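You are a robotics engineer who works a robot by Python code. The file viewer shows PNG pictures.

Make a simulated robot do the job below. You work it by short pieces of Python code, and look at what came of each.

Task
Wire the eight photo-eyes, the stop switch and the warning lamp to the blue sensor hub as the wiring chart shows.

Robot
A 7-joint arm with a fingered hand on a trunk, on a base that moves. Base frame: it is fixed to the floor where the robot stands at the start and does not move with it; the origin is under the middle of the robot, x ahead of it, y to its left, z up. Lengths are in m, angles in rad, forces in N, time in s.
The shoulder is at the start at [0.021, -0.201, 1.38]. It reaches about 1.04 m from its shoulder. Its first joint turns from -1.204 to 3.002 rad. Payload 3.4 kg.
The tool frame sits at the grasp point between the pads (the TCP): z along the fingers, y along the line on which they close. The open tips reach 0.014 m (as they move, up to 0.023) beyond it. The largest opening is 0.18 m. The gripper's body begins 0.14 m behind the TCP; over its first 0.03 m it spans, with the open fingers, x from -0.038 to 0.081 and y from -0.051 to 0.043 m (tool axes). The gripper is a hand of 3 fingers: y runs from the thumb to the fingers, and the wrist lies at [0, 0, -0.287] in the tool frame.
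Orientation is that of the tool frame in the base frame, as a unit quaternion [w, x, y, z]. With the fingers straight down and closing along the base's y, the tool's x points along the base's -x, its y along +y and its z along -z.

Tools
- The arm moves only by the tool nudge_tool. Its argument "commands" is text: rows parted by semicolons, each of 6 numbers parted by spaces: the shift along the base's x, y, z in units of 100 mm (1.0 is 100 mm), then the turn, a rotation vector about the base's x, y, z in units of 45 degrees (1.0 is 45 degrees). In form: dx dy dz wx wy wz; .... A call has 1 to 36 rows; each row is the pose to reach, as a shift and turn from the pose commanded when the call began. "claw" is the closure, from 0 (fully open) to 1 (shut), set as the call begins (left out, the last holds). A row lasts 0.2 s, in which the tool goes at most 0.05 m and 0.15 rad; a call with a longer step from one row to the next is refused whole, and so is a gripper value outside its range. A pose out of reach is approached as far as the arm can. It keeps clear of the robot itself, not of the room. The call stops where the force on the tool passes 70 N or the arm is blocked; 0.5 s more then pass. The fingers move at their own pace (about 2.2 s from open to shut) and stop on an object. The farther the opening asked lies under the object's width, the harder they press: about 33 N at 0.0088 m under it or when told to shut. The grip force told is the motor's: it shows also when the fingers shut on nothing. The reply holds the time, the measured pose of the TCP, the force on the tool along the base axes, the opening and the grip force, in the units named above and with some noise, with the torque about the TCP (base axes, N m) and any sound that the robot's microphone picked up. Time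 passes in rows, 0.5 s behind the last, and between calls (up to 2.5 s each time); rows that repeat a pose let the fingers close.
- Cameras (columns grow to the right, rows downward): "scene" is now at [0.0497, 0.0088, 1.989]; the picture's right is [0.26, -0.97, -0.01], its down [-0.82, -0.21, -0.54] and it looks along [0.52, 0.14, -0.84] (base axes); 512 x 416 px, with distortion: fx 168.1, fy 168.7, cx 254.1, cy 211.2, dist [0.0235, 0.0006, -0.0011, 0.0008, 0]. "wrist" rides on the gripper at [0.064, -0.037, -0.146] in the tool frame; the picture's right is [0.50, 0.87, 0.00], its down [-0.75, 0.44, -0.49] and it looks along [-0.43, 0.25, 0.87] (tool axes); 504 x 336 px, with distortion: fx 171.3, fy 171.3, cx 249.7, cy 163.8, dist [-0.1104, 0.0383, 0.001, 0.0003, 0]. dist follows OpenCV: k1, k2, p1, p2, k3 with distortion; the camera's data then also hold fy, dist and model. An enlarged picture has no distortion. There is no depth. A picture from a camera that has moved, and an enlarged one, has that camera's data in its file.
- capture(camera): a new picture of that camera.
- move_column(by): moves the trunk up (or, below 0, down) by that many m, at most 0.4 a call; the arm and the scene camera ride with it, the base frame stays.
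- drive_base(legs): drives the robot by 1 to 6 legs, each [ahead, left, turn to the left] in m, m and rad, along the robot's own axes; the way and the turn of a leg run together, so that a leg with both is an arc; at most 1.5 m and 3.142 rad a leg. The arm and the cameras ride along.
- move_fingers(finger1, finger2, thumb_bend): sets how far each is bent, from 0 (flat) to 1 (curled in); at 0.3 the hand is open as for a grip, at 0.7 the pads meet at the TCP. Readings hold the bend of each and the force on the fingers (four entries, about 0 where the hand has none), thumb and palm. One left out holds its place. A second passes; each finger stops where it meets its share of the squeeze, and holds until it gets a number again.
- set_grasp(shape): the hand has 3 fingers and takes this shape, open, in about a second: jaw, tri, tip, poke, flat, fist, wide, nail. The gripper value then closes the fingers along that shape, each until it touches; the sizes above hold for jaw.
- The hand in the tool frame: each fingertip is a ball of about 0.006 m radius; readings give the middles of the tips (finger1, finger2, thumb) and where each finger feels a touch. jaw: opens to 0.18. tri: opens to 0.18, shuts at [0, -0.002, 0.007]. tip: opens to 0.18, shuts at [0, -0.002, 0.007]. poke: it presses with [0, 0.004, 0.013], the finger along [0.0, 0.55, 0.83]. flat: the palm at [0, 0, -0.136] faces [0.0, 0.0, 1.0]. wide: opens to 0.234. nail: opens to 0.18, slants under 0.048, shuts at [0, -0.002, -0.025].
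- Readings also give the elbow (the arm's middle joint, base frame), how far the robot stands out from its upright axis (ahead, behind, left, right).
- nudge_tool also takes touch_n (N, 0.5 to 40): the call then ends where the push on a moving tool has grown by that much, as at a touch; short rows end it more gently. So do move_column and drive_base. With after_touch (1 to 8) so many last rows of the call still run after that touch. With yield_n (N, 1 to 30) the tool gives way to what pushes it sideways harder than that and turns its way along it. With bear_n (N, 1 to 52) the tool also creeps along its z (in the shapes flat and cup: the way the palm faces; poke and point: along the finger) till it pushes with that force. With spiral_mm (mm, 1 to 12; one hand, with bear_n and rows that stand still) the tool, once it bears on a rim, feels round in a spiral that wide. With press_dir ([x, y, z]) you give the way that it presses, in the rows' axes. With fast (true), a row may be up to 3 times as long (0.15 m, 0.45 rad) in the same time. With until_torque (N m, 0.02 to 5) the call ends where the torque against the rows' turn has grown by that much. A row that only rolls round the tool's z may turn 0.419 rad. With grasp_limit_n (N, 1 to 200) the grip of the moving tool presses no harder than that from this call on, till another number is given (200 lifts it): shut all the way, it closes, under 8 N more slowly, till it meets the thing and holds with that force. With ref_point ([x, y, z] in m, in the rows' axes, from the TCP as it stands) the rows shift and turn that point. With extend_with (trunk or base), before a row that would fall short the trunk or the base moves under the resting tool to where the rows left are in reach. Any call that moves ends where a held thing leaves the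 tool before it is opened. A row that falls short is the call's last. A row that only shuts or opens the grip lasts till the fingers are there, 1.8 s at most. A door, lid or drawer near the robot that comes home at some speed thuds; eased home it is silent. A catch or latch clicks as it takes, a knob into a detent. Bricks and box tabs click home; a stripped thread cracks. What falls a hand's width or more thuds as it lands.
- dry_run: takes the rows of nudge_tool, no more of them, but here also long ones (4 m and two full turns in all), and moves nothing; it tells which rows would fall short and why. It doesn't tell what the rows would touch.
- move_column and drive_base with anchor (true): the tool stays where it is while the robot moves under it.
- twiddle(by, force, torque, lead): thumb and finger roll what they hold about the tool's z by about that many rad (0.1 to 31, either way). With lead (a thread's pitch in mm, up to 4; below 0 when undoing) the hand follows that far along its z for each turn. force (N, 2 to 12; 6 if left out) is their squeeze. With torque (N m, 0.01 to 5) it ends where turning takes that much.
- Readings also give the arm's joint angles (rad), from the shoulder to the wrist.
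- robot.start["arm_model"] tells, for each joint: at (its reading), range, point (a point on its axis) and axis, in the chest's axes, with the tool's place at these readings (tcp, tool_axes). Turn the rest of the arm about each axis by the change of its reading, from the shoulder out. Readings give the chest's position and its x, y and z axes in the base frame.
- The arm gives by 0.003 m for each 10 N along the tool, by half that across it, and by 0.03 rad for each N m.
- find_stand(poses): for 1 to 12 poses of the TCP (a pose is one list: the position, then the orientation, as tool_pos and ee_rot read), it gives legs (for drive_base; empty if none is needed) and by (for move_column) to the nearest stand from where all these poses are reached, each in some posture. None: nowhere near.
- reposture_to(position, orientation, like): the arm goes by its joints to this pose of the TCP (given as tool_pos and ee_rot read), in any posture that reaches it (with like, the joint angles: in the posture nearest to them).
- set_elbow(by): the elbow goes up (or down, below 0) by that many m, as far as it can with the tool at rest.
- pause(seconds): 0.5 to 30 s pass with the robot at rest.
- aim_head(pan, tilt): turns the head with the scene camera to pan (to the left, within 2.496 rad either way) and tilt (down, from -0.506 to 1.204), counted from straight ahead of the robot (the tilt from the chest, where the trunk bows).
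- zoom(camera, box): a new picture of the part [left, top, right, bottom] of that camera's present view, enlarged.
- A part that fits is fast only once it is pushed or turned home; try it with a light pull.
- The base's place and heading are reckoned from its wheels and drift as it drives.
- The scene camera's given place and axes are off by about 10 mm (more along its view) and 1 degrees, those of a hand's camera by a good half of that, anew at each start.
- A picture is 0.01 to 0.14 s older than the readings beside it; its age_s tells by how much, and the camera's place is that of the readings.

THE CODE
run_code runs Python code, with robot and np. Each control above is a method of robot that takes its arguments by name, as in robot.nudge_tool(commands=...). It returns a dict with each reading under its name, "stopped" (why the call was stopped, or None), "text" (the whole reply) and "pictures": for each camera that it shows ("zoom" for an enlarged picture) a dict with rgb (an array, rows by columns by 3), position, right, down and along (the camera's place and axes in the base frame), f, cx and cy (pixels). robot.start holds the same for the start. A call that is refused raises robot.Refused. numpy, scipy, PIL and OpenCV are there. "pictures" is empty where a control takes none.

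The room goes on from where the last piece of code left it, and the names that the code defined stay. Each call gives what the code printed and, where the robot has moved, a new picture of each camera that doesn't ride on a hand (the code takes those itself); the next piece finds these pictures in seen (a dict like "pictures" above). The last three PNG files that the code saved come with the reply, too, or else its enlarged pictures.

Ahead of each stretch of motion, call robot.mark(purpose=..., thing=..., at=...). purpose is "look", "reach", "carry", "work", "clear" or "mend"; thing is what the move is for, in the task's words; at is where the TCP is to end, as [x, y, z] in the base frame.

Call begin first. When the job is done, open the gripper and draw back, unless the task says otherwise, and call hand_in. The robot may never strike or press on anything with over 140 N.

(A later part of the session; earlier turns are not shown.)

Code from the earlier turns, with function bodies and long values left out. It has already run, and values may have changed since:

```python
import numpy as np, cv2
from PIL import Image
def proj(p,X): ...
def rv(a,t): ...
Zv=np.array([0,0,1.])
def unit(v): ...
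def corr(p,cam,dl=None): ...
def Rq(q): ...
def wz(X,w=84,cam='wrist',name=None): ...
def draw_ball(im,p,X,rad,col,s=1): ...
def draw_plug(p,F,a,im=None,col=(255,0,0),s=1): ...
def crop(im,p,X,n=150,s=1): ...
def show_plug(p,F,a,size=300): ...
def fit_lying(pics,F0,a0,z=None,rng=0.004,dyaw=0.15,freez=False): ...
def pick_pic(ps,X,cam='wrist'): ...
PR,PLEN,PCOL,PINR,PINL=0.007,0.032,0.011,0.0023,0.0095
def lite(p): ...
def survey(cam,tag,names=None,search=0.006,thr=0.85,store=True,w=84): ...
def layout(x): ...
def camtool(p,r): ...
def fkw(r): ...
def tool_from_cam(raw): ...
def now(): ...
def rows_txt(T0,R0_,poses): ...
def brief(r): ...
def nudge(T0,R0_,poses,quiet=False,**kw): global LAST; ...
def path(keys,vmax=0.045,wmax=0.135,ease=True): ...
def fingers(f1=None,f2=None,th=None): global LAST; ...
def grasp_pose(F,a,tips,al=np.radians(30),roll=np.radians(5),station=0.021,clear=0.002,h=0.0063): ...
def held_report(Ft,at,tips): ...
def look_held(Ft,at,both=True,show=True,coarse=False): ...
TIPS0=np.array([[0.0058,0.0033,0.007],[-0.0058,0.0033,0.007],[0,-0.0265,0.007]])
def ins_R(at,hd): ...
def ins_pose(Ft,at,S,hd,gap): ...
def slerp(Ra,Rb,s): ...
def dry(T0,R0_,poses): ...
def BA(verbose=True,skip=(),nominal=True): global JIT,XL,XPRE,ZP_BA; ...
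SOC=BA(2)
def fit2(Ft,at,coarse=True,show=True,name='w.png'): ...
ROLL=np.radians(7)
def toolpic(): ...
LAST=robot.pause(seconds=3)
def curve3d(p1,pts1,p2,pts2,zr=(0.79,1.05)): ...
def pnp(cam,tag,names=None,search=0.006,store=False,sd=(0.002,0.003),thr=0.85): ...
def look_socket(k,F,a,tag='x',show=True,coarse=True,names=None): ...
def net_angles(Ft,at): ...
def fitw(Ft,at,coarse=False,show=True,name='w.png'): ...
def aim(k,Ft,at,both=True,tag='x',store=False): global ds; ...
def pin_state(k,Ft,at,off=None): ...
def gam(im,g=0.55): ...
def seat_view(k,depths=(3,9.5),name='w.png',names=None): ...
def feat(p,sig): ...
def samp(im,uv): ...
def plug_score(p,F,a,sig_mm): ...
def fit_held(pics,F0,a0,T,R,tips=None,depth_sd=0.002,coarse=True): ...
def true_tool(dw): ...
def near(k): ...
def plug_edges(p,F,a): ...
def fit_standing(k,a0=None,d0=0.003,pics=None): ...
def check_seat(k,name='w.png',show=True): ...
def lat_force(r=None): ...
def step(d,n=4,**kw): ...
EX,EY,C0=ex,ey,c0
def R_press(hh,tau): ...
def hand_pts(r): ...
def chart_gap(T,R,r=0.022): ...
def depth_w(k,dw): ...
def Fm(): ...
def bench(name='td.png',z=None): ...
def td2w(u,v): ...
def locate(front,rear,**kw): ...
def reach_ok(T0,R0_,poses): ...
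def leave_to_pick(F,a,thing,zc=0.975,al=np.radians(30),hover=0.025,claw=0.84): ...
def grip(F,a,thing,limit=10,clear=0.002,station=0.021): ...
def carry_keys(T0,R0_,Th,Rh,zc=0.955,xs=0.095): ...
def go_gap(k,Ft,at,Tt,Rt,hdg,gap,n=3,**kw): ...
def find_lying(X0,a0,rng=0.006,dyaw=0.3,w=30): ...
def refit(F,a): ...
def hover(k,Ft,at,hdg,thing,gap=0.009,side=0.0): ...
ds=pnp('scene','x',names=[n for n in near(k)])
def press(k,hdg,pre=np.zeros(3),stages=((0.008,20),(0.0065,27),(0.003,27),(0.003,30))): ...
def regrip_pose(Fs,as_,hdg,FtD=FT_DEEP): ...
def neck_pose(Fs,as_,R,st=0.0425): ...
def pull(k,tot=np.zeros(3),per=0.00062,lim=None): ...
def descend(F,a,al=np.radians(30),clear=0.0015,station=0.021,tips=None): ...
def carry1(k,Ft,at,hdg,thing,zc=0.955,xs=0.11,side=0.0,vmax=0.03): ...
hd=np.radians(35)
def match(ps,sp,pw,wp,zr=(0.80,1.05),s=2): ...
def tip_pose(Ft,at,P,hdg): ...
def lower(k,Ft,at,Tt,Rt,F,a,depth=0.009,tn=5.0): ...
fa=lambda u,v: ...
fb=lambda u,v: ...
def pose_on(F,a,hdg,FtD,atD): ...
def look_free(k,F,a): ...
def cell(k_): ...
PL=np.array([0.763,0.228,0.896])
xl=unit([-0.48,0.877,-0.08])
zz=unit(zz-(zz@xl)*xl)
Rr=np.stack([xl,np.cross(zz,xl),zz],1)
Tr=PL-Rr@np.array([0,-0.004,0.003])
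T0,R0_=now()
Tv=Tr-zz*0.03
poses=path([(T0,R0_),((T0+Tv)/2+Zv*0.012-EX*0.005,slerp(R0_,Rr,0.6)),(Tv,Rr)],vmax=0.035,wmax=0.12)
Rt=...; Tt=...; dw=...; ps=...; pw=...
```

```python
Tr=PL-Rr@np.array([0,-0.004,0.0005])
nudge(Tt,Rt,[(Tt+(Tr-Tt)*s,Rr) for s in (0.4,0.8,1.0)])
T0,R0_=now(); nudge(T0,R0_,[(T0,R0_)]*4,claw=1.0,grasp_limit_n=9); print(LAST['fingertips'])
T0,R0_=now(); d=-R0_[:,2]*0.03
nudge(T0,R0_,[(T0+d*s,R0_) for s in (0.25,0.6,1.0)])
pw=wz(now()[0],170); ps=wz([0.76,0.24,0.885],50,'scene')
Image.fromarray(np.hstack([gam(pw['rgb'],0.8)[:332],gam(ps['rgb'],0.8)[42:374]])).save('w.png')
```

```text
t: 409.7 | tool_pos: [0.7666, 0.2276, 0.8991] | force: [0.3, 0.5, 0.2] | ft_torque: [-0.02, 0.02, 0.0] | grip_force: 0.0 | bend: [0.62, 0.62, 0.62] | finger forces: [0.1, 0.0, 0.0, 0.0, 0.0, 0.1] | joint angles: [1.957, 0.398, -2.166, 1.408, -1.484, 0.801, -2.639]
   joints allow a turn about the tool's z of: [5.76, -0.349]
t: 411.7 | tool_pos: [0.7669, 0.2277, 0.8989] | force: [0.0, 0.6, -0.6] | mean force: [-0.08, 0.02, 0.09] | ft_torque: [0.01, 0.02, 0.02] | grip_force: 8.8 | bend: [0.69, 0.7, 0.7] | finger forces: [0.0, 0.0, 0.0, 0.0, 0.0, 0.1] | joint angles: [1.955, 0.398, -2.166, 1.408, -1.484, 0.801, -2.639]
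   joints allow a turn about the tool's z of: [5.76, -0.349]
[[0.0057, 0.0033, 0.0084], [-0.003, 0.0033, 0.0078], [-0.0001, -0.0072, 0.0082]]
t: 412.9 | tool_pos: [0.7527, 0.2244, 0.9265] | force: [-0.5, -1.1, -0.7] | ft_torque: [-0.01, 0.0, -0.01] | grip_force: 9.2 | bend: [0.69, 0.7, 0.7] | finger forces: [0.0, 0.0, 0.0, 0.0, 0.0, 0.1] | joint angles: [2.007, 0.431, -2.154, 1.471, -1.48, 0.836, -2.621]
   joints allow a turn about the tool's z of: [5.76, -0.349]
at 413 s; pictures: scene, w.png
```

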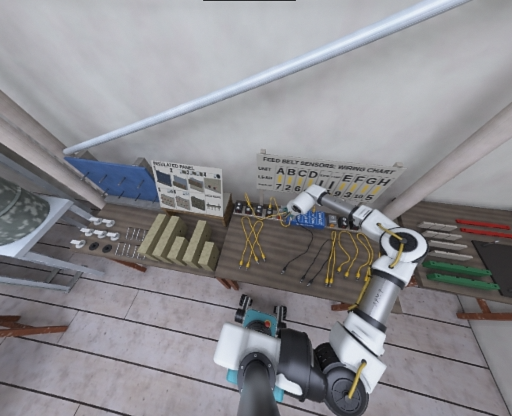

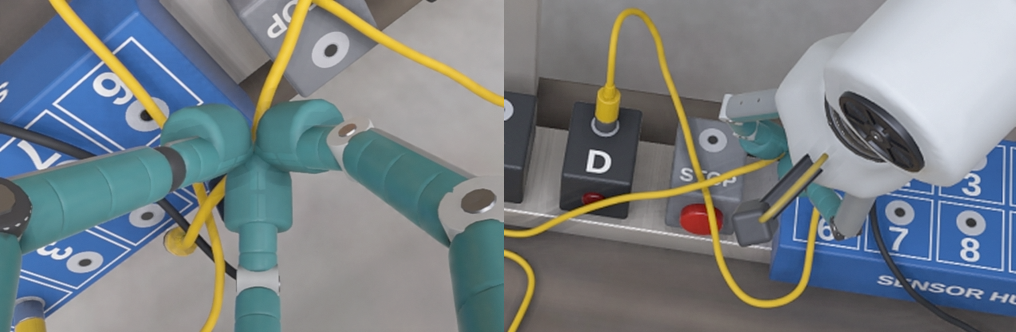

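```python
dw=pnp('wrist','x',names=near('STOP')); Tt,Rt=true_tool(dw)
pw=corr(wz(PL,130),'wrist',dw); ps=corr(wz([0.76,0.24,0.885],34,'scene'),'scene',ds)
A=gam(pw['rgb'],0.8); B=gam(ps['rgb'],0.8)
for X in ([0.796,0.18,0.897],[0.786,0.193,0.897],[0.775,0.207,0.898],PL,[0.752,0.255,0.89],[0.746,0.273,0.882]):
    for im,p in ((A,pw),(B,ps)):
        u,v=proj(p,X)[0]; cv2.circle(im,(int(u),int(v)),2,(255,0,0),-1)
Image.fromarray(np.hstack([A[:332],B[42:374]])).save('w.png')
```

```text
pnp wrist 4 [ 0.1 -1.2 -0.1 -0.  -0.8  0.4] rms 0.23
at 413 s; pictures: w.png
```

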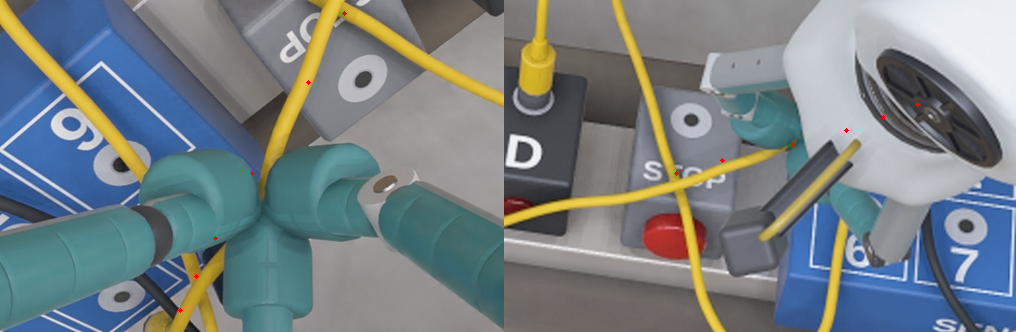

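```python
T0,R0_=now(); T1=np.array([0.742,0.205,0.975]); T2=np.array([0.715,0.20,1.005])
poses=path([(T0,R0_),(T1,R0_),(T2,rv(Zv,-0.2)@R0_)],vmax=0.022)
print(min(chart_gap(*p_) for p_ in poses))
if reach_ok(T0,R0_,poses):
    nudge(T0,R0_,poses)
    pw=wz(now()[0]+[0,0,-0.03],190); ps=wz([0.76,0.24,0.91],70,'scene')
    Image.fromarray(np.hstack([gam(pw['rgb'],0.8)[:332],gam(ps['rgb'],0.8)[42:374]])).save('w.png')
```

```text
0.05454104546526716
t: 414.6 | tool_pos: [0.7136, 0.1992, 1.0068] | force: [0.1, 0.6, -0.4] | ft_torque: [0.03, -0.02, 0.05] | grip_force: 9.1 | bend: [0.69, 0.71, 0.7] | finger forces: [0.0, 0.0, 0.0, 0.1, 0.0, 0.0] | joint angles: [2.211, 0.469, -2.164, 1.623, -1.449, 0.983, -2.361]
   joints allow a turn about the tool's z of: [5.411, -0.524]
at 417 s; pictures: scene, w.png
```

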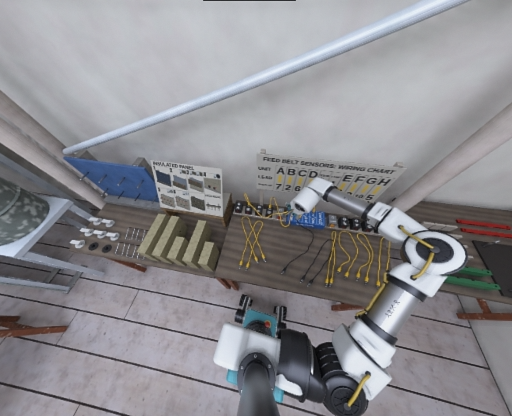

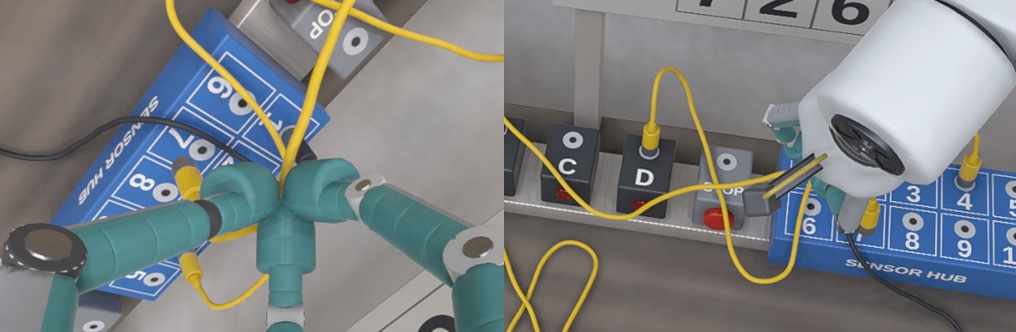

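```python
def R_dn(az,tilt=0.0):
    x=np.array([np.cos(az),np.sin(az),0]); R=np.stack([x,np.cross(-Zv,x),-Zv],1); return rv(R[:,1],-tilt)@R
print(R_dn(np.radians(45),np.radians(20)))
T0,R0_=now(); R1=R_dn(np.radians(62),np.radians(8))
poses=path([(T0,R0_),(np.array([0.64,0.215,1.005]),slerp(R0_,R1,0.5)),(np.array([0.56,0.215,0.975]),R1)],vmax=0.026,wmax=0.11)
if reach_ok(T0,R0_,poses):
    nudge(T0,R0_,poses)
    pw=corr(wz(now()[0]+[-0.01,-0.01,-0.06],190),'wrist'); ps=corr(wz([0.60,0.26,0.89],100,'scene'),'scene',ds)
    Image.fromarray(np.hstack([gam(pw['rgb'],0.8)[:332],gam(ps['rgb'],0.8)[42:374]])).save('w.png')
```

```text
[[ 0.6645  0.7071 -0.2418]
 [ 0.6645 -0.7071 -0.2418]
 [-0.342  -0.     -0.9397]]
t: 419.8 | tool_pos: [0.5591, 0.2142, 0.9757] | force: [0.4, 0.8, -0.7] | ft_torque: [-0.02, 0.0, 0.02] | grip_force: 9.0 | bend: [0.69, 0.71, 0.7] | finger forces: [0.0, 0.0, 0.1, 0.0, 0.0, 0.1] | joint angles: [2.196, 0.316, -2.208, 1.607, -1.028, 1.311, -1.648]
   joints allow a turn about the tool's z of: [4.887, -1.396]
at 421 s; pictures: scene, w.png
```

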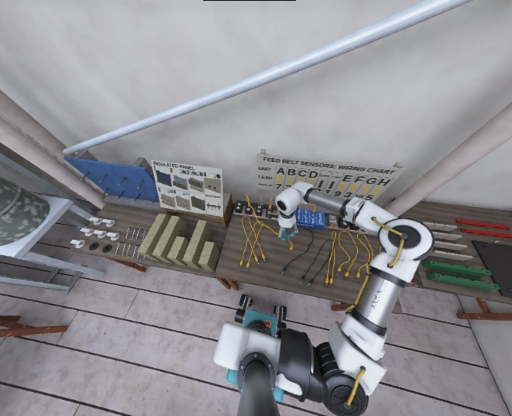

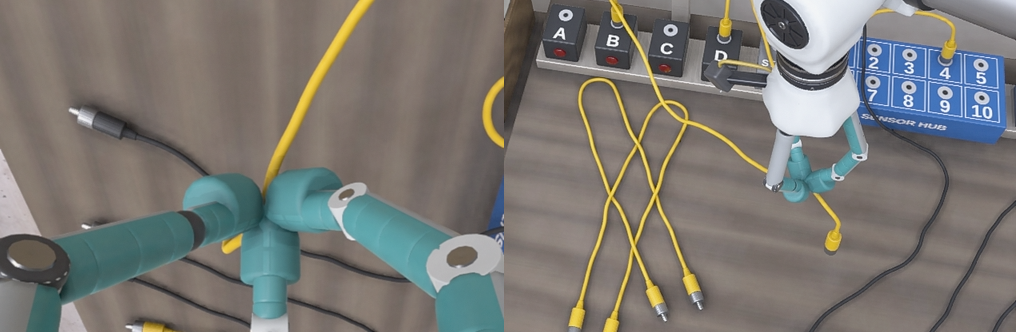

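```python
T0,R0_=now(); R1=R_dn(np.radians(45),np.radians(20))
keys=[(T0,R0_),(np.array([0.558,0.218,0.92]),slerp(R0_,R1,0.5)),(np.array([0.585,0.24,0.875]),slerp(R0_,R1,0.85)),(np.array([0.615,0.265,0.826]),R1)]
poses=path(keys,vmax=0.02,wmax=0.11)
if reach_ok(T0,R0_,poses):
    robot.mark(purpose='mend',thing='lay the free plug of B\'s lead on the bench',at=keys[-1][0].tolist())
    nudge(T0,R0_,poses)
    pw=corr(wz(now()[0]+[-0.03,-0.03,-0.02],190),'wrist'); ps=corr(wz([0.58,0.24,0.82],70,'scene'),'scene',ds)
    Image.fromarray(np.hstack([gam(pw['rgb'],0.8)[:332],gam(ps['rgb'],0.8)[42:374]])).save('w.png')
    out=bench('td.png')
```

```text
t: 423.4 | tool_pos: [0.6142, 0.2661, 0.8266] | force: [0.4, -0.5, 0.3] | ft_torque: [0.03, 0.01, 0.0] | grip_force: 9.0 | bend: [0.69, 0.71, 0.7] | finger forces: [0.0, 0.0, 0.0, 0.0, 0.0, 0.1] | joint angles: [1.749, 0.019, -2.176, 0.981, -1.094, 1.503, -1.534]
   joints allow a turn about the tool's z of: [4.538, -1.396]
at 425 s; pictures: scene, w.png, td.png
```

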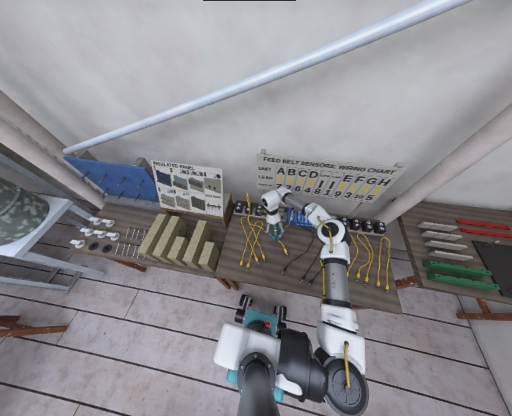

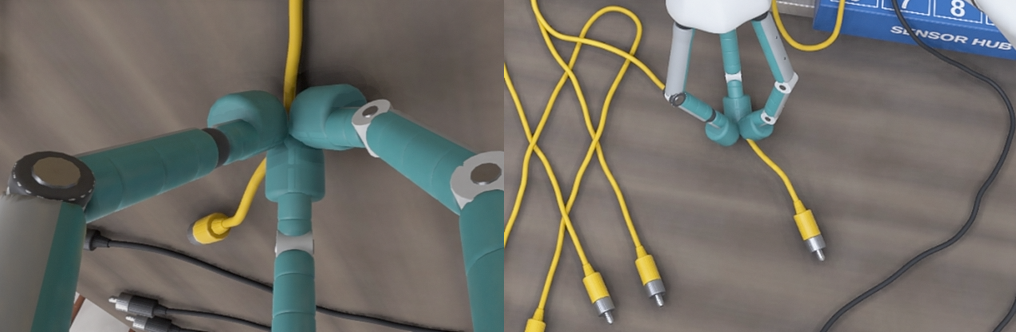

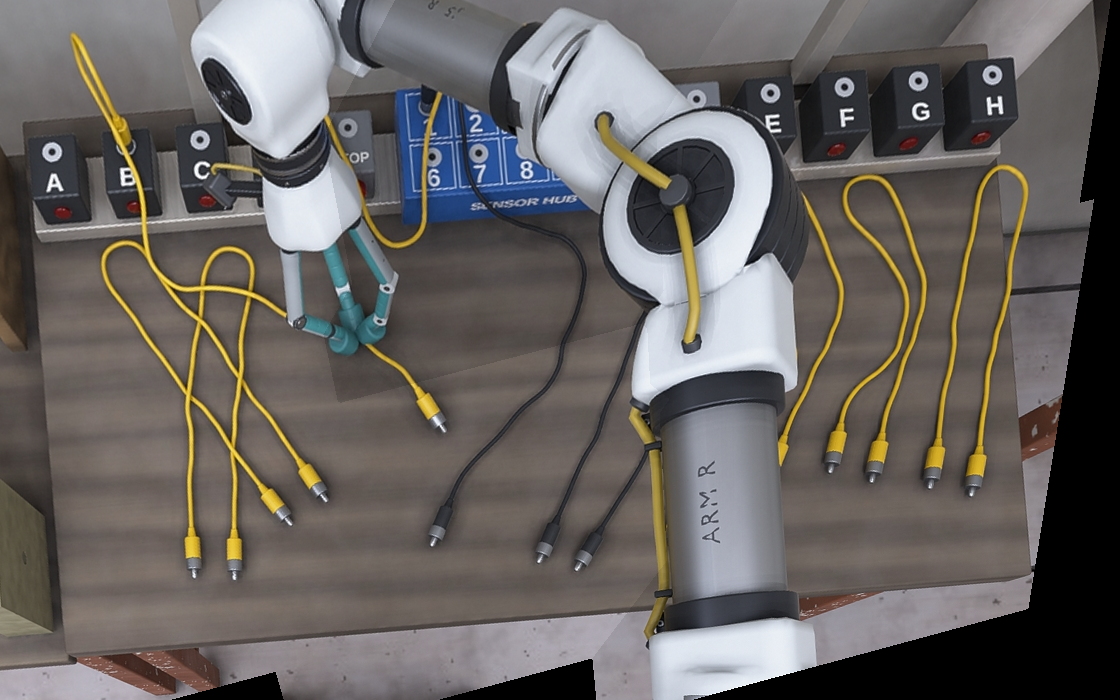

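```python
F,a=locate((440,424),(423,397))
Tg,Rg=grasp_pose(F,a,TIPS0,al=np.radians(30),roll=ROLL,clear=0.002,h=0.006); T0,R0_=now(); Te=Tg+Zv*0.025
poses=[(T0,R0_)]*2+path([(T0,R0_),(T0+Zv*0.028-EX*0.005,slerp(R0_,Rg,0.2)),(Te,Rg)],vmax=0.035)
if reach_ok(T0,R0_,poses):
    robot.mark(purpose='reach',thing='yellow lead plug for hub port 2',at=Tg.tolist())
    nudge(T0,R0_,poses,claw=0.84,grasp_limit_n=9)
    fingers(0.70,0.70,0.61)
    F,a=find_lying(F,a); F2,a2,s=refit(F,a)
```

```text
scene fit [0.5247 0.1791 0.8078] [-0.8337 -0.5522  0.    ] 0.56
t: 427.7 | tool_pos: [0.5502, 0.1851, 0.8422] | force: [-0.3, 0.9, -0.4] | ft_torque: [-0.02, -0.02, -0.02] | grip_force: 0.0 | bend: [0.64, 0.63, 0.63] | finger forces: [0.1, 0.0, 0.0, 0.1, 0.0, 0.0] | joint angles: [1.813, 0.143, -2.229, 1.222, -1.091, 1.593, -1.232]
   joints allow a turn about the tool's z of: [4.363, -1.745]
t: 429.4 | tool_pos: [0.5499, 0.1852, 0.842] | force: [0.8, -0.3, -0.4] | mean force: [-0.17, 0.14, -0.12] | ft_torque: [-0.02, 0.0, -0.04] | grip_force: 0.1 | bend: [0.7, 0.7, 0.61] | finger forces: [0.1, 0.0, 0.1, 0.1, 0.2, 0.0] | joint angles: [1.812, 0.141, -2.229, 1.222, -1.091, 1.593, -1.23]
   tips [[0.0061, 0.0042, 0.0081], [-0.0063, 0.0029, 0.0076], [0.0007, -0.0267, 0.007]] gap 0.0163
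scene fit [0.5307 0.1844 0.8078] [-0.94   -0.3412  0.    ] 0.54
hover fit [0.531  0.1832 0.8078] [-0.9401 -0.3409  0.    ] 0.66 shift [ 0.3 -1.2  0. ]
at 429 s; pictures: scene, s.png, w.png
```

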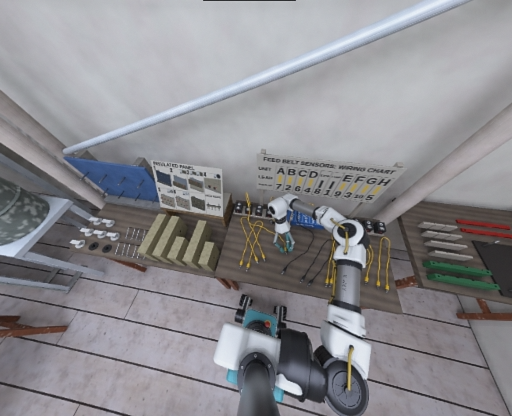

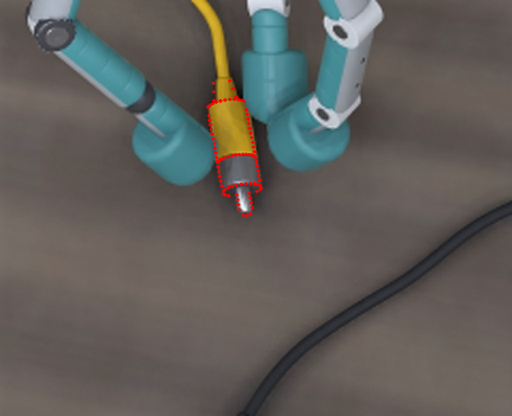

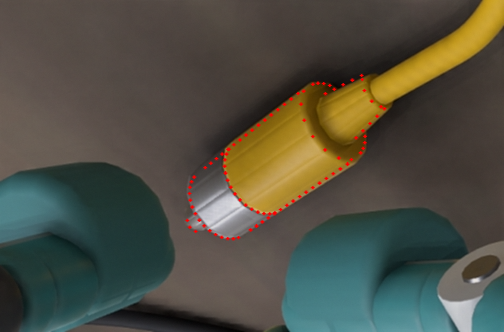

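```python
def grip(F,a,thing,limit=18,clear=0.002,station=0.022,down=0.0028):
    robot.mark(purpose='reach',thing=thing,at=(F-a*station+Zv*0.01).tolist())
    F,a,T1,R1=descend(F,a,clear=clear,station=station)
    if 'changed by as much' not in (LAST['stopped'] or ''): print('NO TOUCH')
    dn=-Zv*down
    nudge(T1,R1,[(T1+dn*s,R1) for s in (0.3,0.6,1,1,1)],claw=1.0,grasp_limit_n=limit)
    if LAST['finger forces'][4]<4: 
        T1,R1=now(); nudge(T1,R1,[(T1,R1)]*2,claw=1.0)
    T1,R1=now(); Ft,at=R1.T@(F-T1),R1.T@a; Ft[1]=-0.0103
    Ft,at,T,R,im=fitw(Ft,at); print('   tips',LAST['fingertips'])
    if LAST['finger forces'][4]<4 or abs(LAST['fingertips'][2][1]+0.0205)>0.003: raise RuntimeError('bad grip')
    return Ft,at
Ft,at=grip(F2,a2,'yellow lead plug for hub port 2')
```

```text
wrist fit [0.531  0.1832 0.8078] [-0.9402 -0.3407  0.    ] 0.67 shift [-0. -0.  0.]
stopped: stopped in row 11: the force on the tool changed by as much as was asked; the commanded pose now lies on the row's line, as far along as the tool got | t: 432.0 | tool_pos: [0.5582, 0.1822, 0.8179] | force: [1.2, 1.0, 3.0] | ft_torque: [0.09, -0.03, -0.05] | grip_force: 1.1 | bend: [0.7, 0.7, 0.61] | finger forces: [0.1, 0.0, 0.0, 0.0, 2.5, 0.0] | joint angles: [1.717, 0.183, -2.187, 1.107, -1.068, 1.609, -1.103]
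   touch: [-, -, [0.004, -0.0279, 0.0149]]
   joints allow a turn about the tool's z of: [4.189, -1.92]
   stopped in row 11: the force on the tool changed by as much as was asked; the commanded pose now lies on the row's line, as far along as the tool got
   off [ 0.4 -0.6  2.1]
t: 433.6 | tool_pos: [0.5574, 0.1813, 0.8167] | force: [-0.2, 0.4, 5.7] | mean force: [-0.04, 0.01, 4.17] | ft_torque: [0.03, 0.04, 0.02] | grip_force: 17.8 | bend: [0.7, 0.71, 0.63] | finger forces: [0.0, 0.1, 0.0, 0.1, 16.9, 0.0] | joint angles: [1.714, 0.182, -2.189, 1.105, -1.068, 1.609, -1.103]
   touch: [-, -, [0.0001, -0.0157, 0.0068]]
   joints allow a turn about the tool's z of: [4.189, -1.92]
   in hand F [-0.018  -0.0096  0.019 ] a [-0.8715 -0.0444  0.4884] tilt 29.2 stations [25.2 17.9 21. ] radii [10.3 10.9 12.5]
   score 0.45
   contact angles toward tips (f1,f2,thumb) [-7. 15. 10.]
   tips [[0.004, 0.0036, 0.0071], [-0.0027, 0.0018, 0.0062], [0.0001, -0.0188, 0.006]]
at 436 s; pictures: scene, w.png
```

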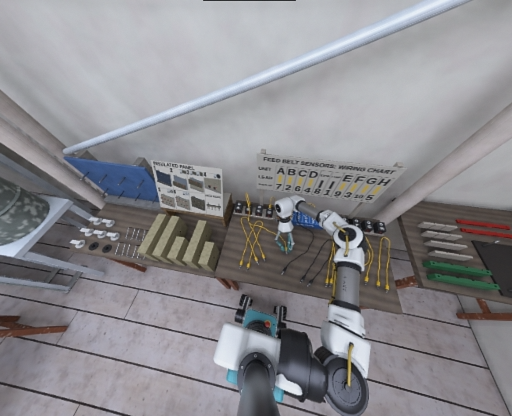

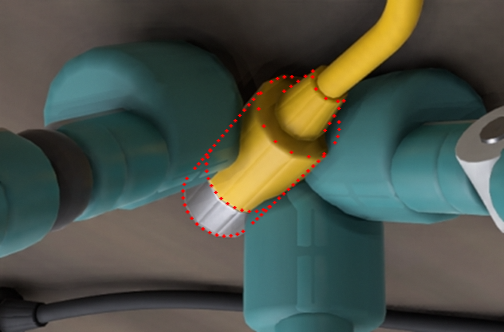

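```python
T0,R0_=now(); robot.mark(purpose='carry',thing='yellow lead plug for hub port 2',at=ins_pose(Ft,at,SOC['2'],hd,0.01)[0].tolist())
nudge(T0,R0_,[(T0+Zv*h_,R0_) for h_ in (0.005,0.013)])
Ft,at,T,R,im=fitw(Ft,at); print(LAST['fingertips'])
ps=wz(SOC['7']+Zv*0.03,36,'scene'); Image.fromarray(cv2.resize(gam(ps['rgb'],0.8),None,fx=2,fy=2,interpolation=cv2.INTER_CUBIC)).save('s.png')
```

```text
t: 438.6 | tool_pos: [0.5589, 0.183, 0.8278] | force: [-0.4, 0.5, -0.9] | ft_torque: [0.02, 0.0, 0.0] | grip_force: 11.9 | bend: [0.7, 0.71, 0.63] | finger forces: [0.0, 0.0, 0.0, 0.0, 11.9, 0.0] | joint angles: [1.731, 0.188, -2.18, 1.119, -1.066, 1.621, -1.096]
   touch: [-, -, [0.0001, -0.016, 0.0067]]
   joints allow a turn about the tool's z of: [4.189, -1.92]
   in hand F [-0.0176 -0.0102  0.0197] a [-0.8653 -0.0422  0.4994] tilt 30.0 stations [25.2 17.9 21.1] radii [10.9 11.7 11.9]
   score 0.46
   contact angles toward tips (f1,f2,thumb) [-4. 17. 13.]
[[0.0045, 0.0028, 0.0081], [-0.0048, 0.0012, 0.0069], [-0.0005, -0.0201, 0.0059]]
at 444 s; pictures: scene, w.png, s.png
```

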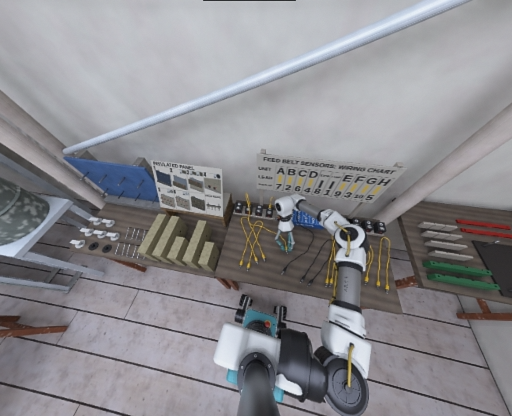

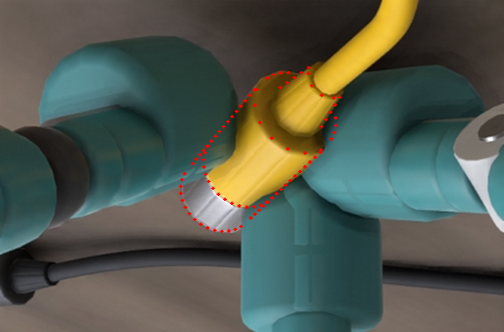

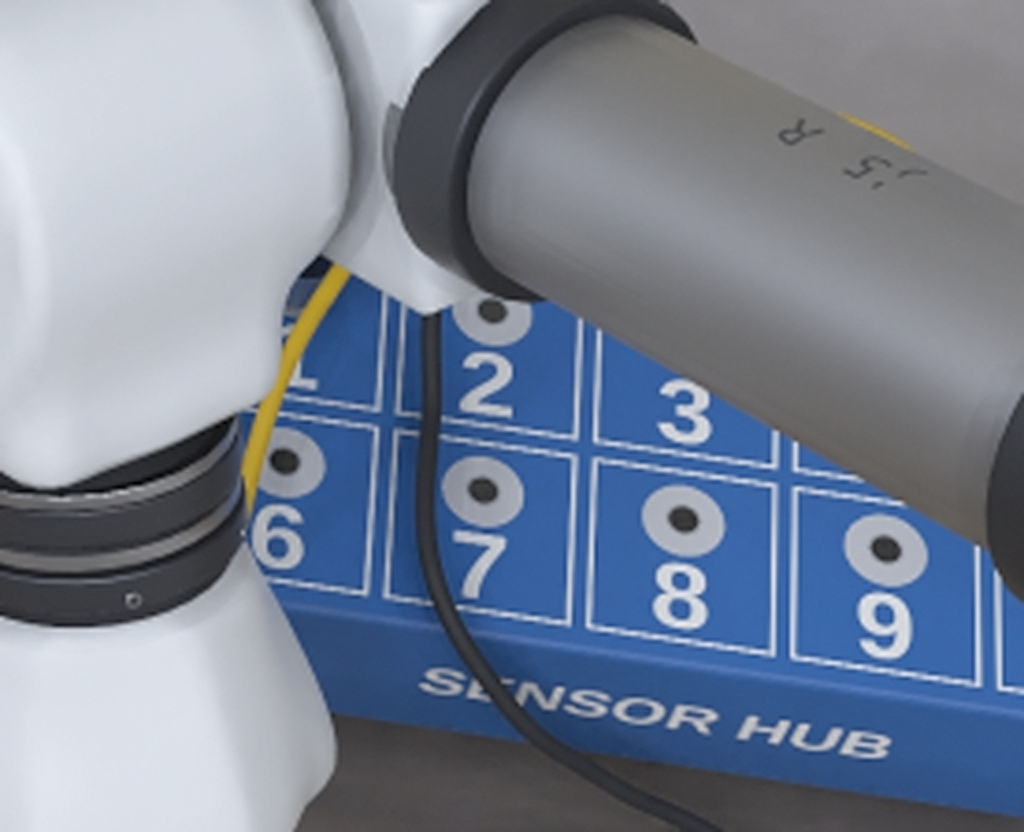

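```python
F_old=Ft.copy()
Ft,at,T,R,im=fitw(Ft,at)
k='2'; hd=np.radians(33)
T0,R0_=now(); Th,Rh=ins_pose(Ft,at,SOC[k],hd,0.010)
pre=Th-EX*0.085; pre[2]=0.935
k2=T0+(pre-T0)*0.3; k2[2]=0.875; k3=T0+(pre-T0)*0.65; k3[2]=0.92
poses=path([(T0,R0_),(T0+Zv*0.015,R0_),(k2,slerp(R0_,Rh,0.45)),(k3,slerp(R0_,Rh,0.85)),(pre,Rh)],vmax=0.025,wmax=0.11)
if np.linalg.norm(Ft-F_old)<0.001 and reach_ok(T0,R0_,poses+[(Th,Rh)]):
    nudge(T0,R0_,poses)
    Ft,at,T,R,im=fitw(Ft,at,show=False)
    s1=wz(SOC[k]-EX*0.05,50,'scene'); Image.fromarray(np.hstack([im,s1['rgb'][42:374]])).save('w.png')
```

```text
in hand F [-0.0177 -0.0102  0.0197] a [-0.8651 -0.0421  0.4999] tilt 30.0 stations [25.3 18.1 21.2] radii [10.8 11.6 11.9]
   score 0.46
   contact angles toward tips (f1,f2,thumb) [-4. 17. 13.]
t: 456.0 | tool_pos: [0.7209, 0.1344, 0.9359] | force: [-0.4, -0.9, -1.0] | ft_torque: [-0.01, 0.0, 0.0] | grip_force: 12.6 | bend: [0.7, 0.71, 0.63] | finger forces: [0.0, 0.0, 0.1, 0.0, 11.3, 0.0] | joint angles: [1.805, 1.021, -1.986, 1.97, -2.471, 0.408, -0.6]
   touch: [-, -, [0.0001, -0.016, 0.0069]]
   joints allow a turn about the tool's z of: [5.585, -2.967]
   in hand F [-0.0177 -0.0101  0.0197] a [-0.8828 -0.0307  0.4687] tilt 27.9 stations [25.2 17.8 21.3] radii [11.  11.9 12. ]
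   score 0.48
   contact angles toward tips (f1,f2,thumb) [ 0. 20. 16.]
at 461 s; pictures: scene, w.png
```

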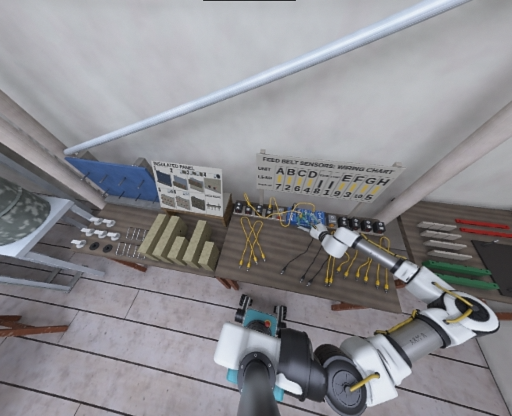

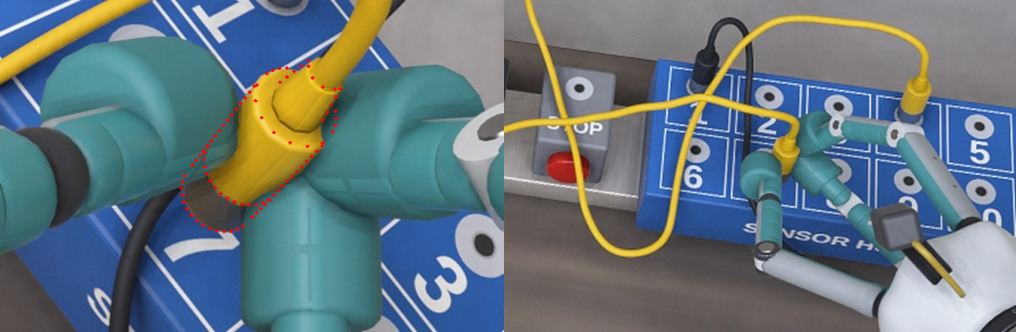

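```python
Ft,at,Tt,Rt,F,a=hover(k,Ft,at,hd,'yellow lead plug for hub port 2',gap=0.007); net_angles(Ft,at)
go_gap(k,Ft,at,Tt,Rt,hd,0.0015,n=2)
Ft,at,Tt,Rt,F,a=aim(k,Ft,at); net_angles(Ft,at)
```

```text
t: 464.5 | tool_pos: [0.8048, 0.1395, 0.906] | force: [-0.2, 0.0, -0.7] | ft_torque: [-0.02, -0.02, 0.03] | grip_force: 13.1 | bend: [0.7, 0.71, 0.63] | finger forces: [0.1, 0.1, 0.0, 0.1, 11.3, 0.1] | joint angles: [1.747, 0.855, -2.004, 1.674, -2.466, 0.248, -0.586]
   touch: [-, -, [0.0005, -0.0158, 0.0062]]
   joints allow a turn about the tool's z of: [5.76, -2.967]
   pnp wrist 5 [-1.  -0.4  0.7  0.3 -2.1 -0.5] rms 0.19
   wrist only: tip-hole [-0.   0.6  6.4] axis [ 0.003  0.009 -1.   ] score 0.44
   both: tip-hole [-0.3  0.4  6.9] axis [ 0.005  0.009 -1.   ] score [0.42, 0.38]
   in hand F [-0.0175 -0.0102  0.0197] a [-0.8767 -0.0366  0.4796] tilt 28.7 stations [25.1 17.7 21. ] radii [11.  11.9 11.9]
   contact angles toward tips (f1,f2,thumb) [-1. 19. 16.]
t: 465.3 | tool_pos: [0.8072, 0.139, 0.9023] | force: [-0.1, -0.3, -0.2] | ft_torque: [-0.02, -0.02, 0.02] | grip_force: 12.5 | bend: [0.7, 0.71, 0.63] | finger forces: [0.0, 0.0, 0.1, 0.1, 11.2, 0.0] | joint angles: [1.731, 0.853, -1.991, 1.665, -2.477, 0.246, -0.586]
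   touch: [-, -, [0.0004, -0.0159, 0.0071]]
   joints allow a turn about the tool's z of: [5.76, -2.967]
   pnp wrist 5 [-1.   0.1  0.   0.2 -2.9 -0.2] rms 0.34
   wrist only: tip-hole [ 1.2 -0.3  1.4] axis [ 0.002 -0.009 -1.   ] score 0.46
   both: tip-hole [ 1.7 -0.1  1.2] axis [ 0.025  0.002 -1.   ] score [0.43, 0.38]
   in hand F [-0.0179 -0.0096  0.0204] a [-0.8714 -0.0203  0.4902] tilt 29.4 stations [25.6 18.3 21.9] radii [10.8 11.7 12.1]
   contact angles toward tips (f1,f2,thumb) [-0. 20. 16.]
at 465 s; pictures: scene, w.png
```

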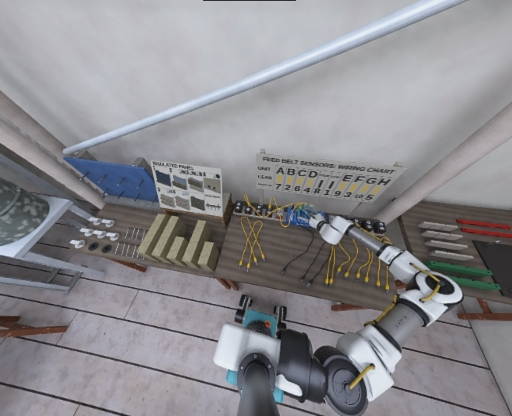

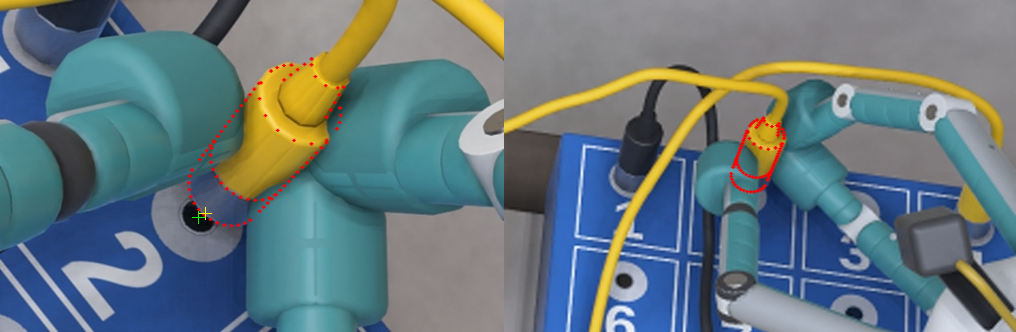

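```python
def centre(k,Ft,at,Tt,Rt,F,a,tol=0.0008,both=True):
    for i in range(3):
        e=(SOC[k]-(F+a*PINL))*[1,1,0]
        if np.linalg.norm(e)<tol: break
        nudge(Tt,Rt,[(Tt+e,Rt)],quiet=True); Ft,at,Tt,Rt,F,a=aim(k,Ft,at,both=both)
    return Ft,at,Tt,Rt,F,a
Ft,at,Tt,Rt,F,a=centre(k,Ft,at,Tt,Rt,F,a)
e=(SOC[k]-(F+a*PINL))
if np.linalg.norm(e[:2])<0.0009:
    lower(k,Ft,at,Tt,Rt,F,a,depth=0.0075,tn=4.0)
    Fs,as_,dep,Tt,Rt=check_seat(k)
```

```text
pnp wrist 5 [-0.1 -0.4  0.7  1.6 -2.1  0.1] rms 0.26
   wrist only: tip-hole [-0.8  0.4 -0.2] axis [-0.011 -0.009 -1.   ] score 0.47
   both: tip-hole [-1.6  0.2  1.2] axis [ 0.002 -0.005 -1.   ] score [0.42, 0.39]
   in hand F [-0.0176 -0.0099  0.0195] a [-0.8818 -0.0267  0.4708] tilt 28.1 stations [24.9 17.5 21.1] radii [10.9 11.7 12. ]
   pnp wrist 5 [-0.6  0.2  0.9  0.8 -2.9 -1.1] rms 0.21
   wrist only: tip-hole [0.8 0.1 0.4] axis [-0.002  0.007 -1.   ] score 0.45
   both: tip-hole [ 0.3 -0.3  1.4] axis [ 0.003  0.001 -1.   ] score [0.42, 0.38]
   in hand F [-0.0173 -0.0101  0.0192] a [-0.8797 -0.0313  0.4746] tilt 28.3 stations [24.6 17.2 20.7] radii [11.1 11.9 11.8]
stopped: stopped in row 4: the force on the tool changed by as much as was asked; the commanded pose now lies on the row's line, as far along as the tool got | t: 468.4 | tool_pos: [0.8065, 0.1404, 0.8955] | force: [-0.9, 0.0, 1.4] | ft_torque: [0.02, -0.03, -0.03] | grip_force: 18.4 | bend: [0.7, 0.71, 0.63] | finger forces: [0.0, 0.0, 0.0, 0.0, 16.9, 0.0] | joint angles: [1.712, 0.855, -1.981, 1.662, -2.482, 0.244, -0.59]
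   touch: [-, -, [0.0003, -0.0162, 0.0072]]
   joints allow a turn about the tool's z of: [5.76, -2.967]
   stopped in row 4: the force on the tool changed by as much as was asked; the commanded pose now lies on the row's line, as far along as the tool got
   pnp wrist 5 [ 0.1  0.3  0.5  0.4 -1.7 -1.4] rms 0.27
   standing in 2 depth mm 3.6 axis [ 0.008 -0.007 -1.   ] lean 0.6 score [0.43, 0.38]
   in hand F [-0.0176 -0.0095  0.0197] a [-0.8795 -0.0203  0.4754] tilt 28.4 stations [25.2 19.3 21.9] radii [11.8 12.6 11. ]
   contact angles toward tips (f1,f2,thumb) [-0. 20. 16.]
at 468 s; pictures: scene, w.png
```

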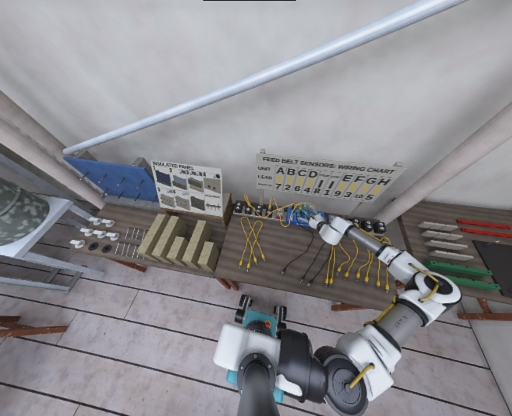

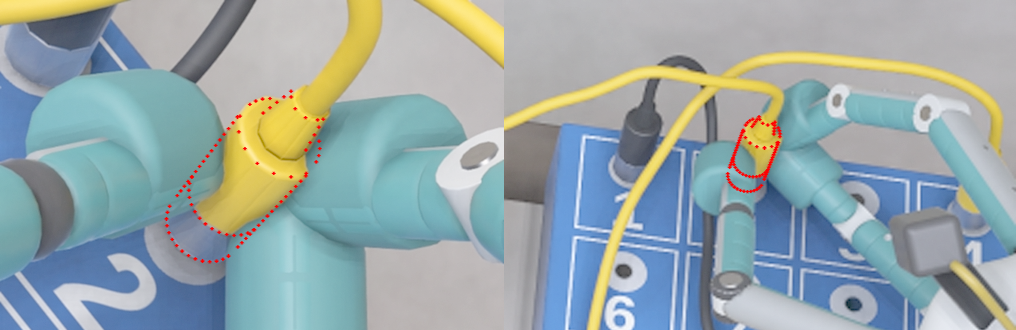

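```python
snap,tot=press(k,hd,stages=((0.008,20),))
T0,R0_=now(); f=Fm()
if LAST['finger forces'][4]>8:
    dw=pnp('wrist','x',names=near(k)); Fs,as_,dep,sc_,q=depth_w(k,dw); print(dep,sc_,as_)
    Image.fromarray(draw_plug(q,Fs,as_,gam(q['rgb']))).save('w.png')
```

```text
t: 469.6 | tool_pos: [0.8044, 0.1407, 0.8934] | force: [0.0, -0.2, 8.2] | ft_torque: [0.06, -0.04, -0.04] | grip_force: 19.9 | bend: [0.7, 0.71, 0.63] | finger forces: [0.0, 0.1, 0.0, 0.0, 19.4, 0.0] | joint angles: [1.686, 0.859, -1.957, 1.66, -2.499, 0.246, -0.59]
   touch: [-, -, [0.0011, -0.0154, 0.006]]
   joints allow a turn about the tool's z of: [5.76, -2.793]
   snap False total [-1.6 -0.1 -8. ]
   pnp wrist 6 [-0.3  0.1  0.1  1.9 -1.8 -0.9] rms 0.54
5.911104328116327 0.42984767154291986 [ 0.0123 -0.0393 -0.9992]
at 470 s; pictures: scene, w.png
```

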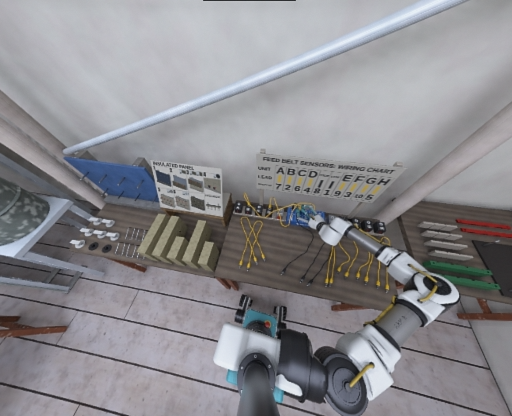

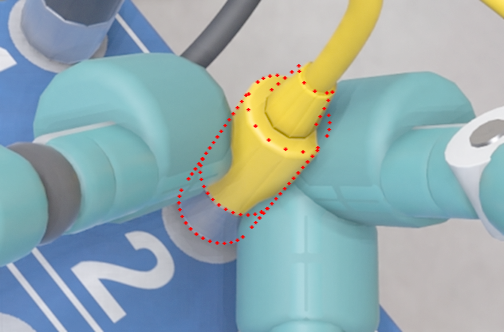

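```python
def to_neck(k,hdg,tot):
    hv=np.array([np.cos(hdg),np.sin(hdg),0])
    T0,R0_=now(); d=-tot*[1,1,0]*0.7+Zv*max(Fm()[2],0)*0.00068
    robot.mark(purpose='reach',thing='shoulder of the plug in socket '+k,at=(T0+Zv*0.02).tolist())
    nudge(T0,R0_,[(T0+d,R0_)],quiet=True)
    fingers(0.70,0.70,0.61)
    Fs,as_,dep,Tt,Rt=check_seat(k)
    if dep<3.5 or -as_[2]<np.cos(np.radians(11)): raise RuntimeError('plug not standing well')
    d=neck_pose(Fs,as_,Rt)-Tt; dv=d*[0,0,1]+hv*(d@hv); dl=d-dv
    nudge(Tt,Rt,[(Tt+dv*0.5,Rt),(Tt+dv+dl*0.2,Rt),(Tt+dv+dl,Rt)],quiet=True)
    Fs,as_,dep,Tt,Rt=check_seat(k)
    off=Rt.T@(neck_pose(Fs,as_,Rt)-Tt); print('   neck offset (tool mm)',(off*1000).round(1))
    return Fs,as_,dep,Tt,Rt
Fs,as_,dep,Tt,Rt=to_neck(k,hd,tot)
```

```text
t: 471.4 | tool_pos: [0.8056, 0.1395, 0.8938] | force: [0.5, 0.0, -0.6] | mean force: [-0.07, -0.03, 0.35] | ft_torque: [-0.03, 0.02, -0.03] | grip_force: 0.1 | bend: [0.7, 0.7, 0.61] | finger forces: [0.0, 0.0, 0.0, 0.0, 0.1, 0.0] | joint angles: [1.703, 0.855, -1.974, 1.66, -2.484, 0.246, -0.595]
   tips [[0.0065, 0.0029, 0.008], [-0.0063, 0.003, 0.008], [0.0007, -0.0263, 0.0073]] gap 0.0155
   pnp wrist 5 [-0.6  0.2 -0.2  2.  -3.6 -0.1] rms 0.25
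   standing in 2 depth mm 5.1 axis [ 0.038 -0.049 -0.998] lean 3.6 score [0.63, 0.52]
   in hand F [-0.0167 -0.0098  0.0194] a [-0.8778  0.0316  0.4781] tilt 28.6 stations [25.4 14.2 21.6] radii [13.6 14.2 16. ]
   contact angles toward tips (f1,f2,thumb) [ 0. 19. 18.]
   pnp wrist 5 [-0.2 -0.   1.2  0.5 -1.3 -1.9] rms 0.35
   standing in 2 depth mm 5.3 axis [ 0.048 -0.089 -0.995] lean 5.8 score [0.56, 0.45]
   in hand F [-0.0388 -0.0048  0.0284] a [-0.8822  0.0702  0.4656] tilt 27.7 stations [48.9 39.  46.1] radii [11.6 10.8 18.3]
   contact angles toward tips (f1,f2,thumb) [-12.  11.   5.]
   neck offset (tool mm) [-0.3 -2.   1.1]
at 478 s; pictures: scene, w.png
```

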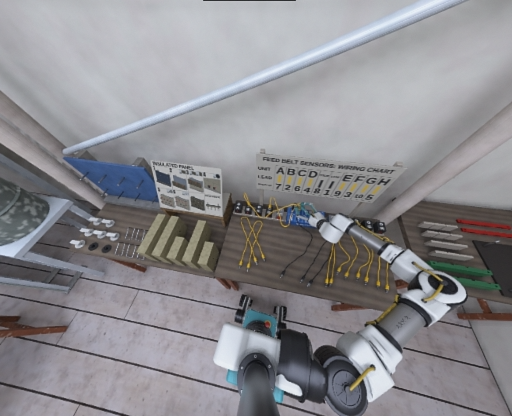

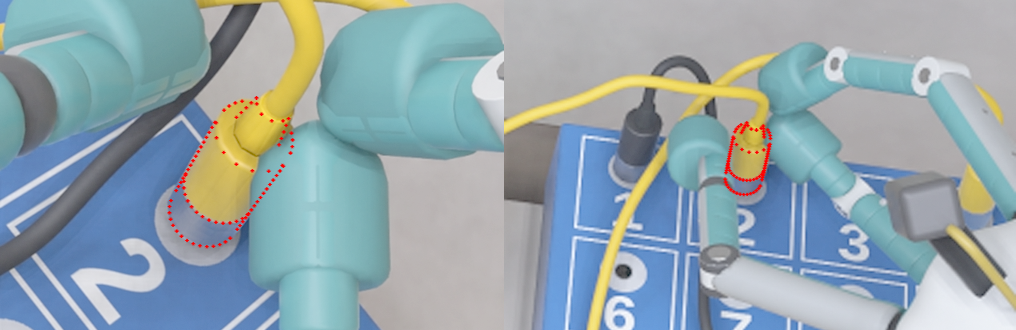

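```python
def close_neck(k,hdg,Fs,as_,Tt,Rt):
    hv=np.array([np.cos(hdg),np.sin(hdg),0]); d=neck_pose(Fs,as_,Rt)-Tt; d=hv*(d@hv)+Zv*d[2]
    if np.linalg.norm(d)<0.0009: d=d*0
    nudge(Tt,Rt,[(Tt+d,Rt)]*5,claw=1.0,grasp_limit_n=10); print('   tips',LAST['fingertips'])
    return check_seat(k)
Fs,as_,dep,Tt,Rt=close_neck(k,hd,Fs,as_,Tt,Rt)
```

```text
t: 480.0 | tool_pos: [0.805, 0.1477, 0.9165] | force: [-0.1, -0.2, 1.7] | mean force: [0.2, -0.6, 0.9] | ft_torque: [0.01, -0.03, 0.0] | grip_force: 6.9 | bend: [0.71, 0.71, 0.66] | finger forces: [0.0, 0.1, 0.0, 0.0, 4.6, 0.0] | joint angles: [1.765, 0.848, -2.002, 1.681, -2.429, 0.264, -0.609]
   touch: [-, -, [0.0, -0.0098, 0.0081]]
   joints allow a turn about the tool's z of: [5.76, -2.967]
   tips [[0.0041, 0.0, 0.0069], [-0.0022, 0.0014, 0.0078], [0.0, -0.0142, 0.0072]]
   pnp wrist 5 [-1.2  0.5 -0.6  1.2 -3.  -0.1] rms 0.41
   standing in 2 depth mm 5.7 axis [ 0.01  -0.128 -0.992] lean 7.4 score [0.45, 0.26]
   in hand F [-0.0386 -0.0044  0.0277] a [-0.9063  0.0804  0.415 ] tilt 24.5 stations [47.  40.8 44.3] radii [8.3 9.6 6.7]
   contact angles toward tips (f1,f2,thumb) [ 0. 21. 14.]
at 480 s; pictures: scene, w.png
```

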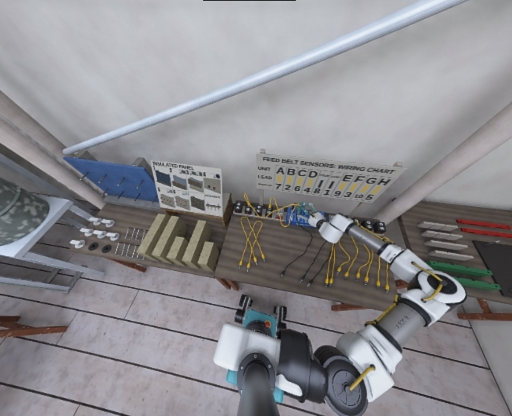

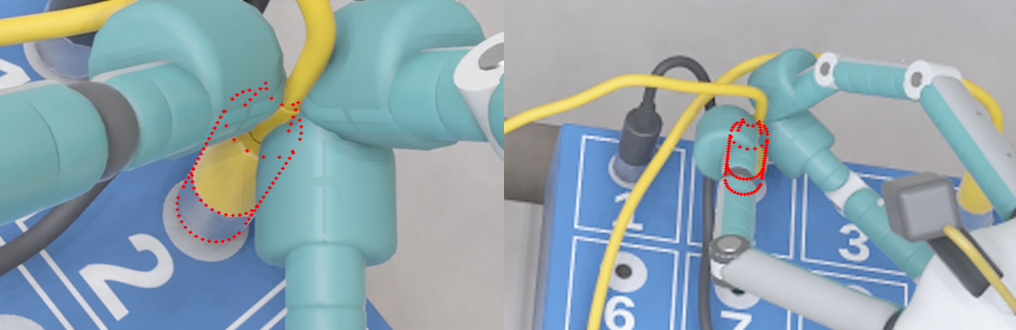

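```python
def press_neck(k,hdg,Tt,Rt,dep,stages=(0.0105,0.003,0.003,0.002)):
    hv=np.array([np.cos(hdg),np.sin(hdg),0])
    c=(neck_pose(SOC[k],-Zv,Rt)-Tt)*[1,1,0]; print('   upright shift',(c*1000).round(1)); snap=False
    robot.mark(purpose='work',thing='press plug home in socket '+k,at=(Tt+c-Zv*0.005).tolist())
    for i,dz in enumerate(stages):
        T0,R0_=now(); d=-Zv*dz-hv*0.06*dz; cc=c*0.85 if i==0 else np.clip(Fm()*[1,1,0]*0.0003,-0.0006,0.0006)
        n=max(2,int(np.ceil(dz/0.0022)))
        nudge(T0,R0_,[(T0+cc*min(1,2.5*s)+d*s,R0_) for s in np.arange(1,n+1)/n])
        if 'snap' in str(LAST.get('heard')): snap=True; break
        if LAST['stopped'] or Fm()[2]>19 or Fm()[2]<4: break
    return snap
snap=press_neck(k,hd,Tt,Rt,dep)
if snap: pull(k,per=0.00095)
else: check_seat(k)
```

```text
upright shift [ 1.5 -2.8 -0. ]
t: 481.4 | tool_pos: [0.8071, 0.1454, 0.9134] | force: [0.2, 0.3, 12.8] | ft_torque: [0.12, -0.02, -0.01] | grip_force: 10.2 | bend: [0.7, 0.71, 0.66] | finger forces: [0.0, 0.0, 0.1, 0.0, 7.2, 0.1] | joint angles: [1.735, 0.85, -1.976, 1.67, -2.449, 0.264, -0.607]
   touch: [-, -, [-0.0002, -0.0104, 0.0068]]
   joints allow a turn about the tool's z of: [5.76, -2.967]
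t: 482.1 | tool_pos: [0.807, 0.146, 0.9097] | force: [0.0, -0.9, 10.8] | ft_torque: [0.09, -0.03, -0.01] | grip_force: 10.2 | bend: [0.7, 0.71, 0.66] | finger forces: [0.0, 0.0, 0.0, 0.0, 7.1, 0.0] | joint angles: [1.724, 0.852, -1.969, 1.67, -2.456, 0.265, -0.607]
   touch: [-, -, [-0.0001, -0.0097, 0.0069]]
   joints allow a turn about the tool's z of: [5.76, -2.967]
   heard: snap
t: 484.0 | tool_pos: [0.8058, 0.1457, 0.9167] | force: [-0.4, 0.5, -1.4] | ft_torque: [-0.05, 0.01, 0.01] | grip_force: 4.7 | bend: [0.71, 0.71, 0.66] | finger forces: [0.0, 0.0, 0.1, 0.1, 0.1, 0.1] | joint angles: [1.766, 0.853, -1.998, 1.686, -2.417, 0.276, -0.623]
   joints allow a turn about the tool's z of: [5.76, -2.967]
   pnp wrist 5 [-0.6 -0.1 -0.2  1.7 -1.9 -1.2] rms 0.25
   pull [-0.4  0.5 -1.4] depth 9.7 0.48 [ 0.0279 -0.0417 -0.9987]
at 484 s; pictures: scene, w.png
```

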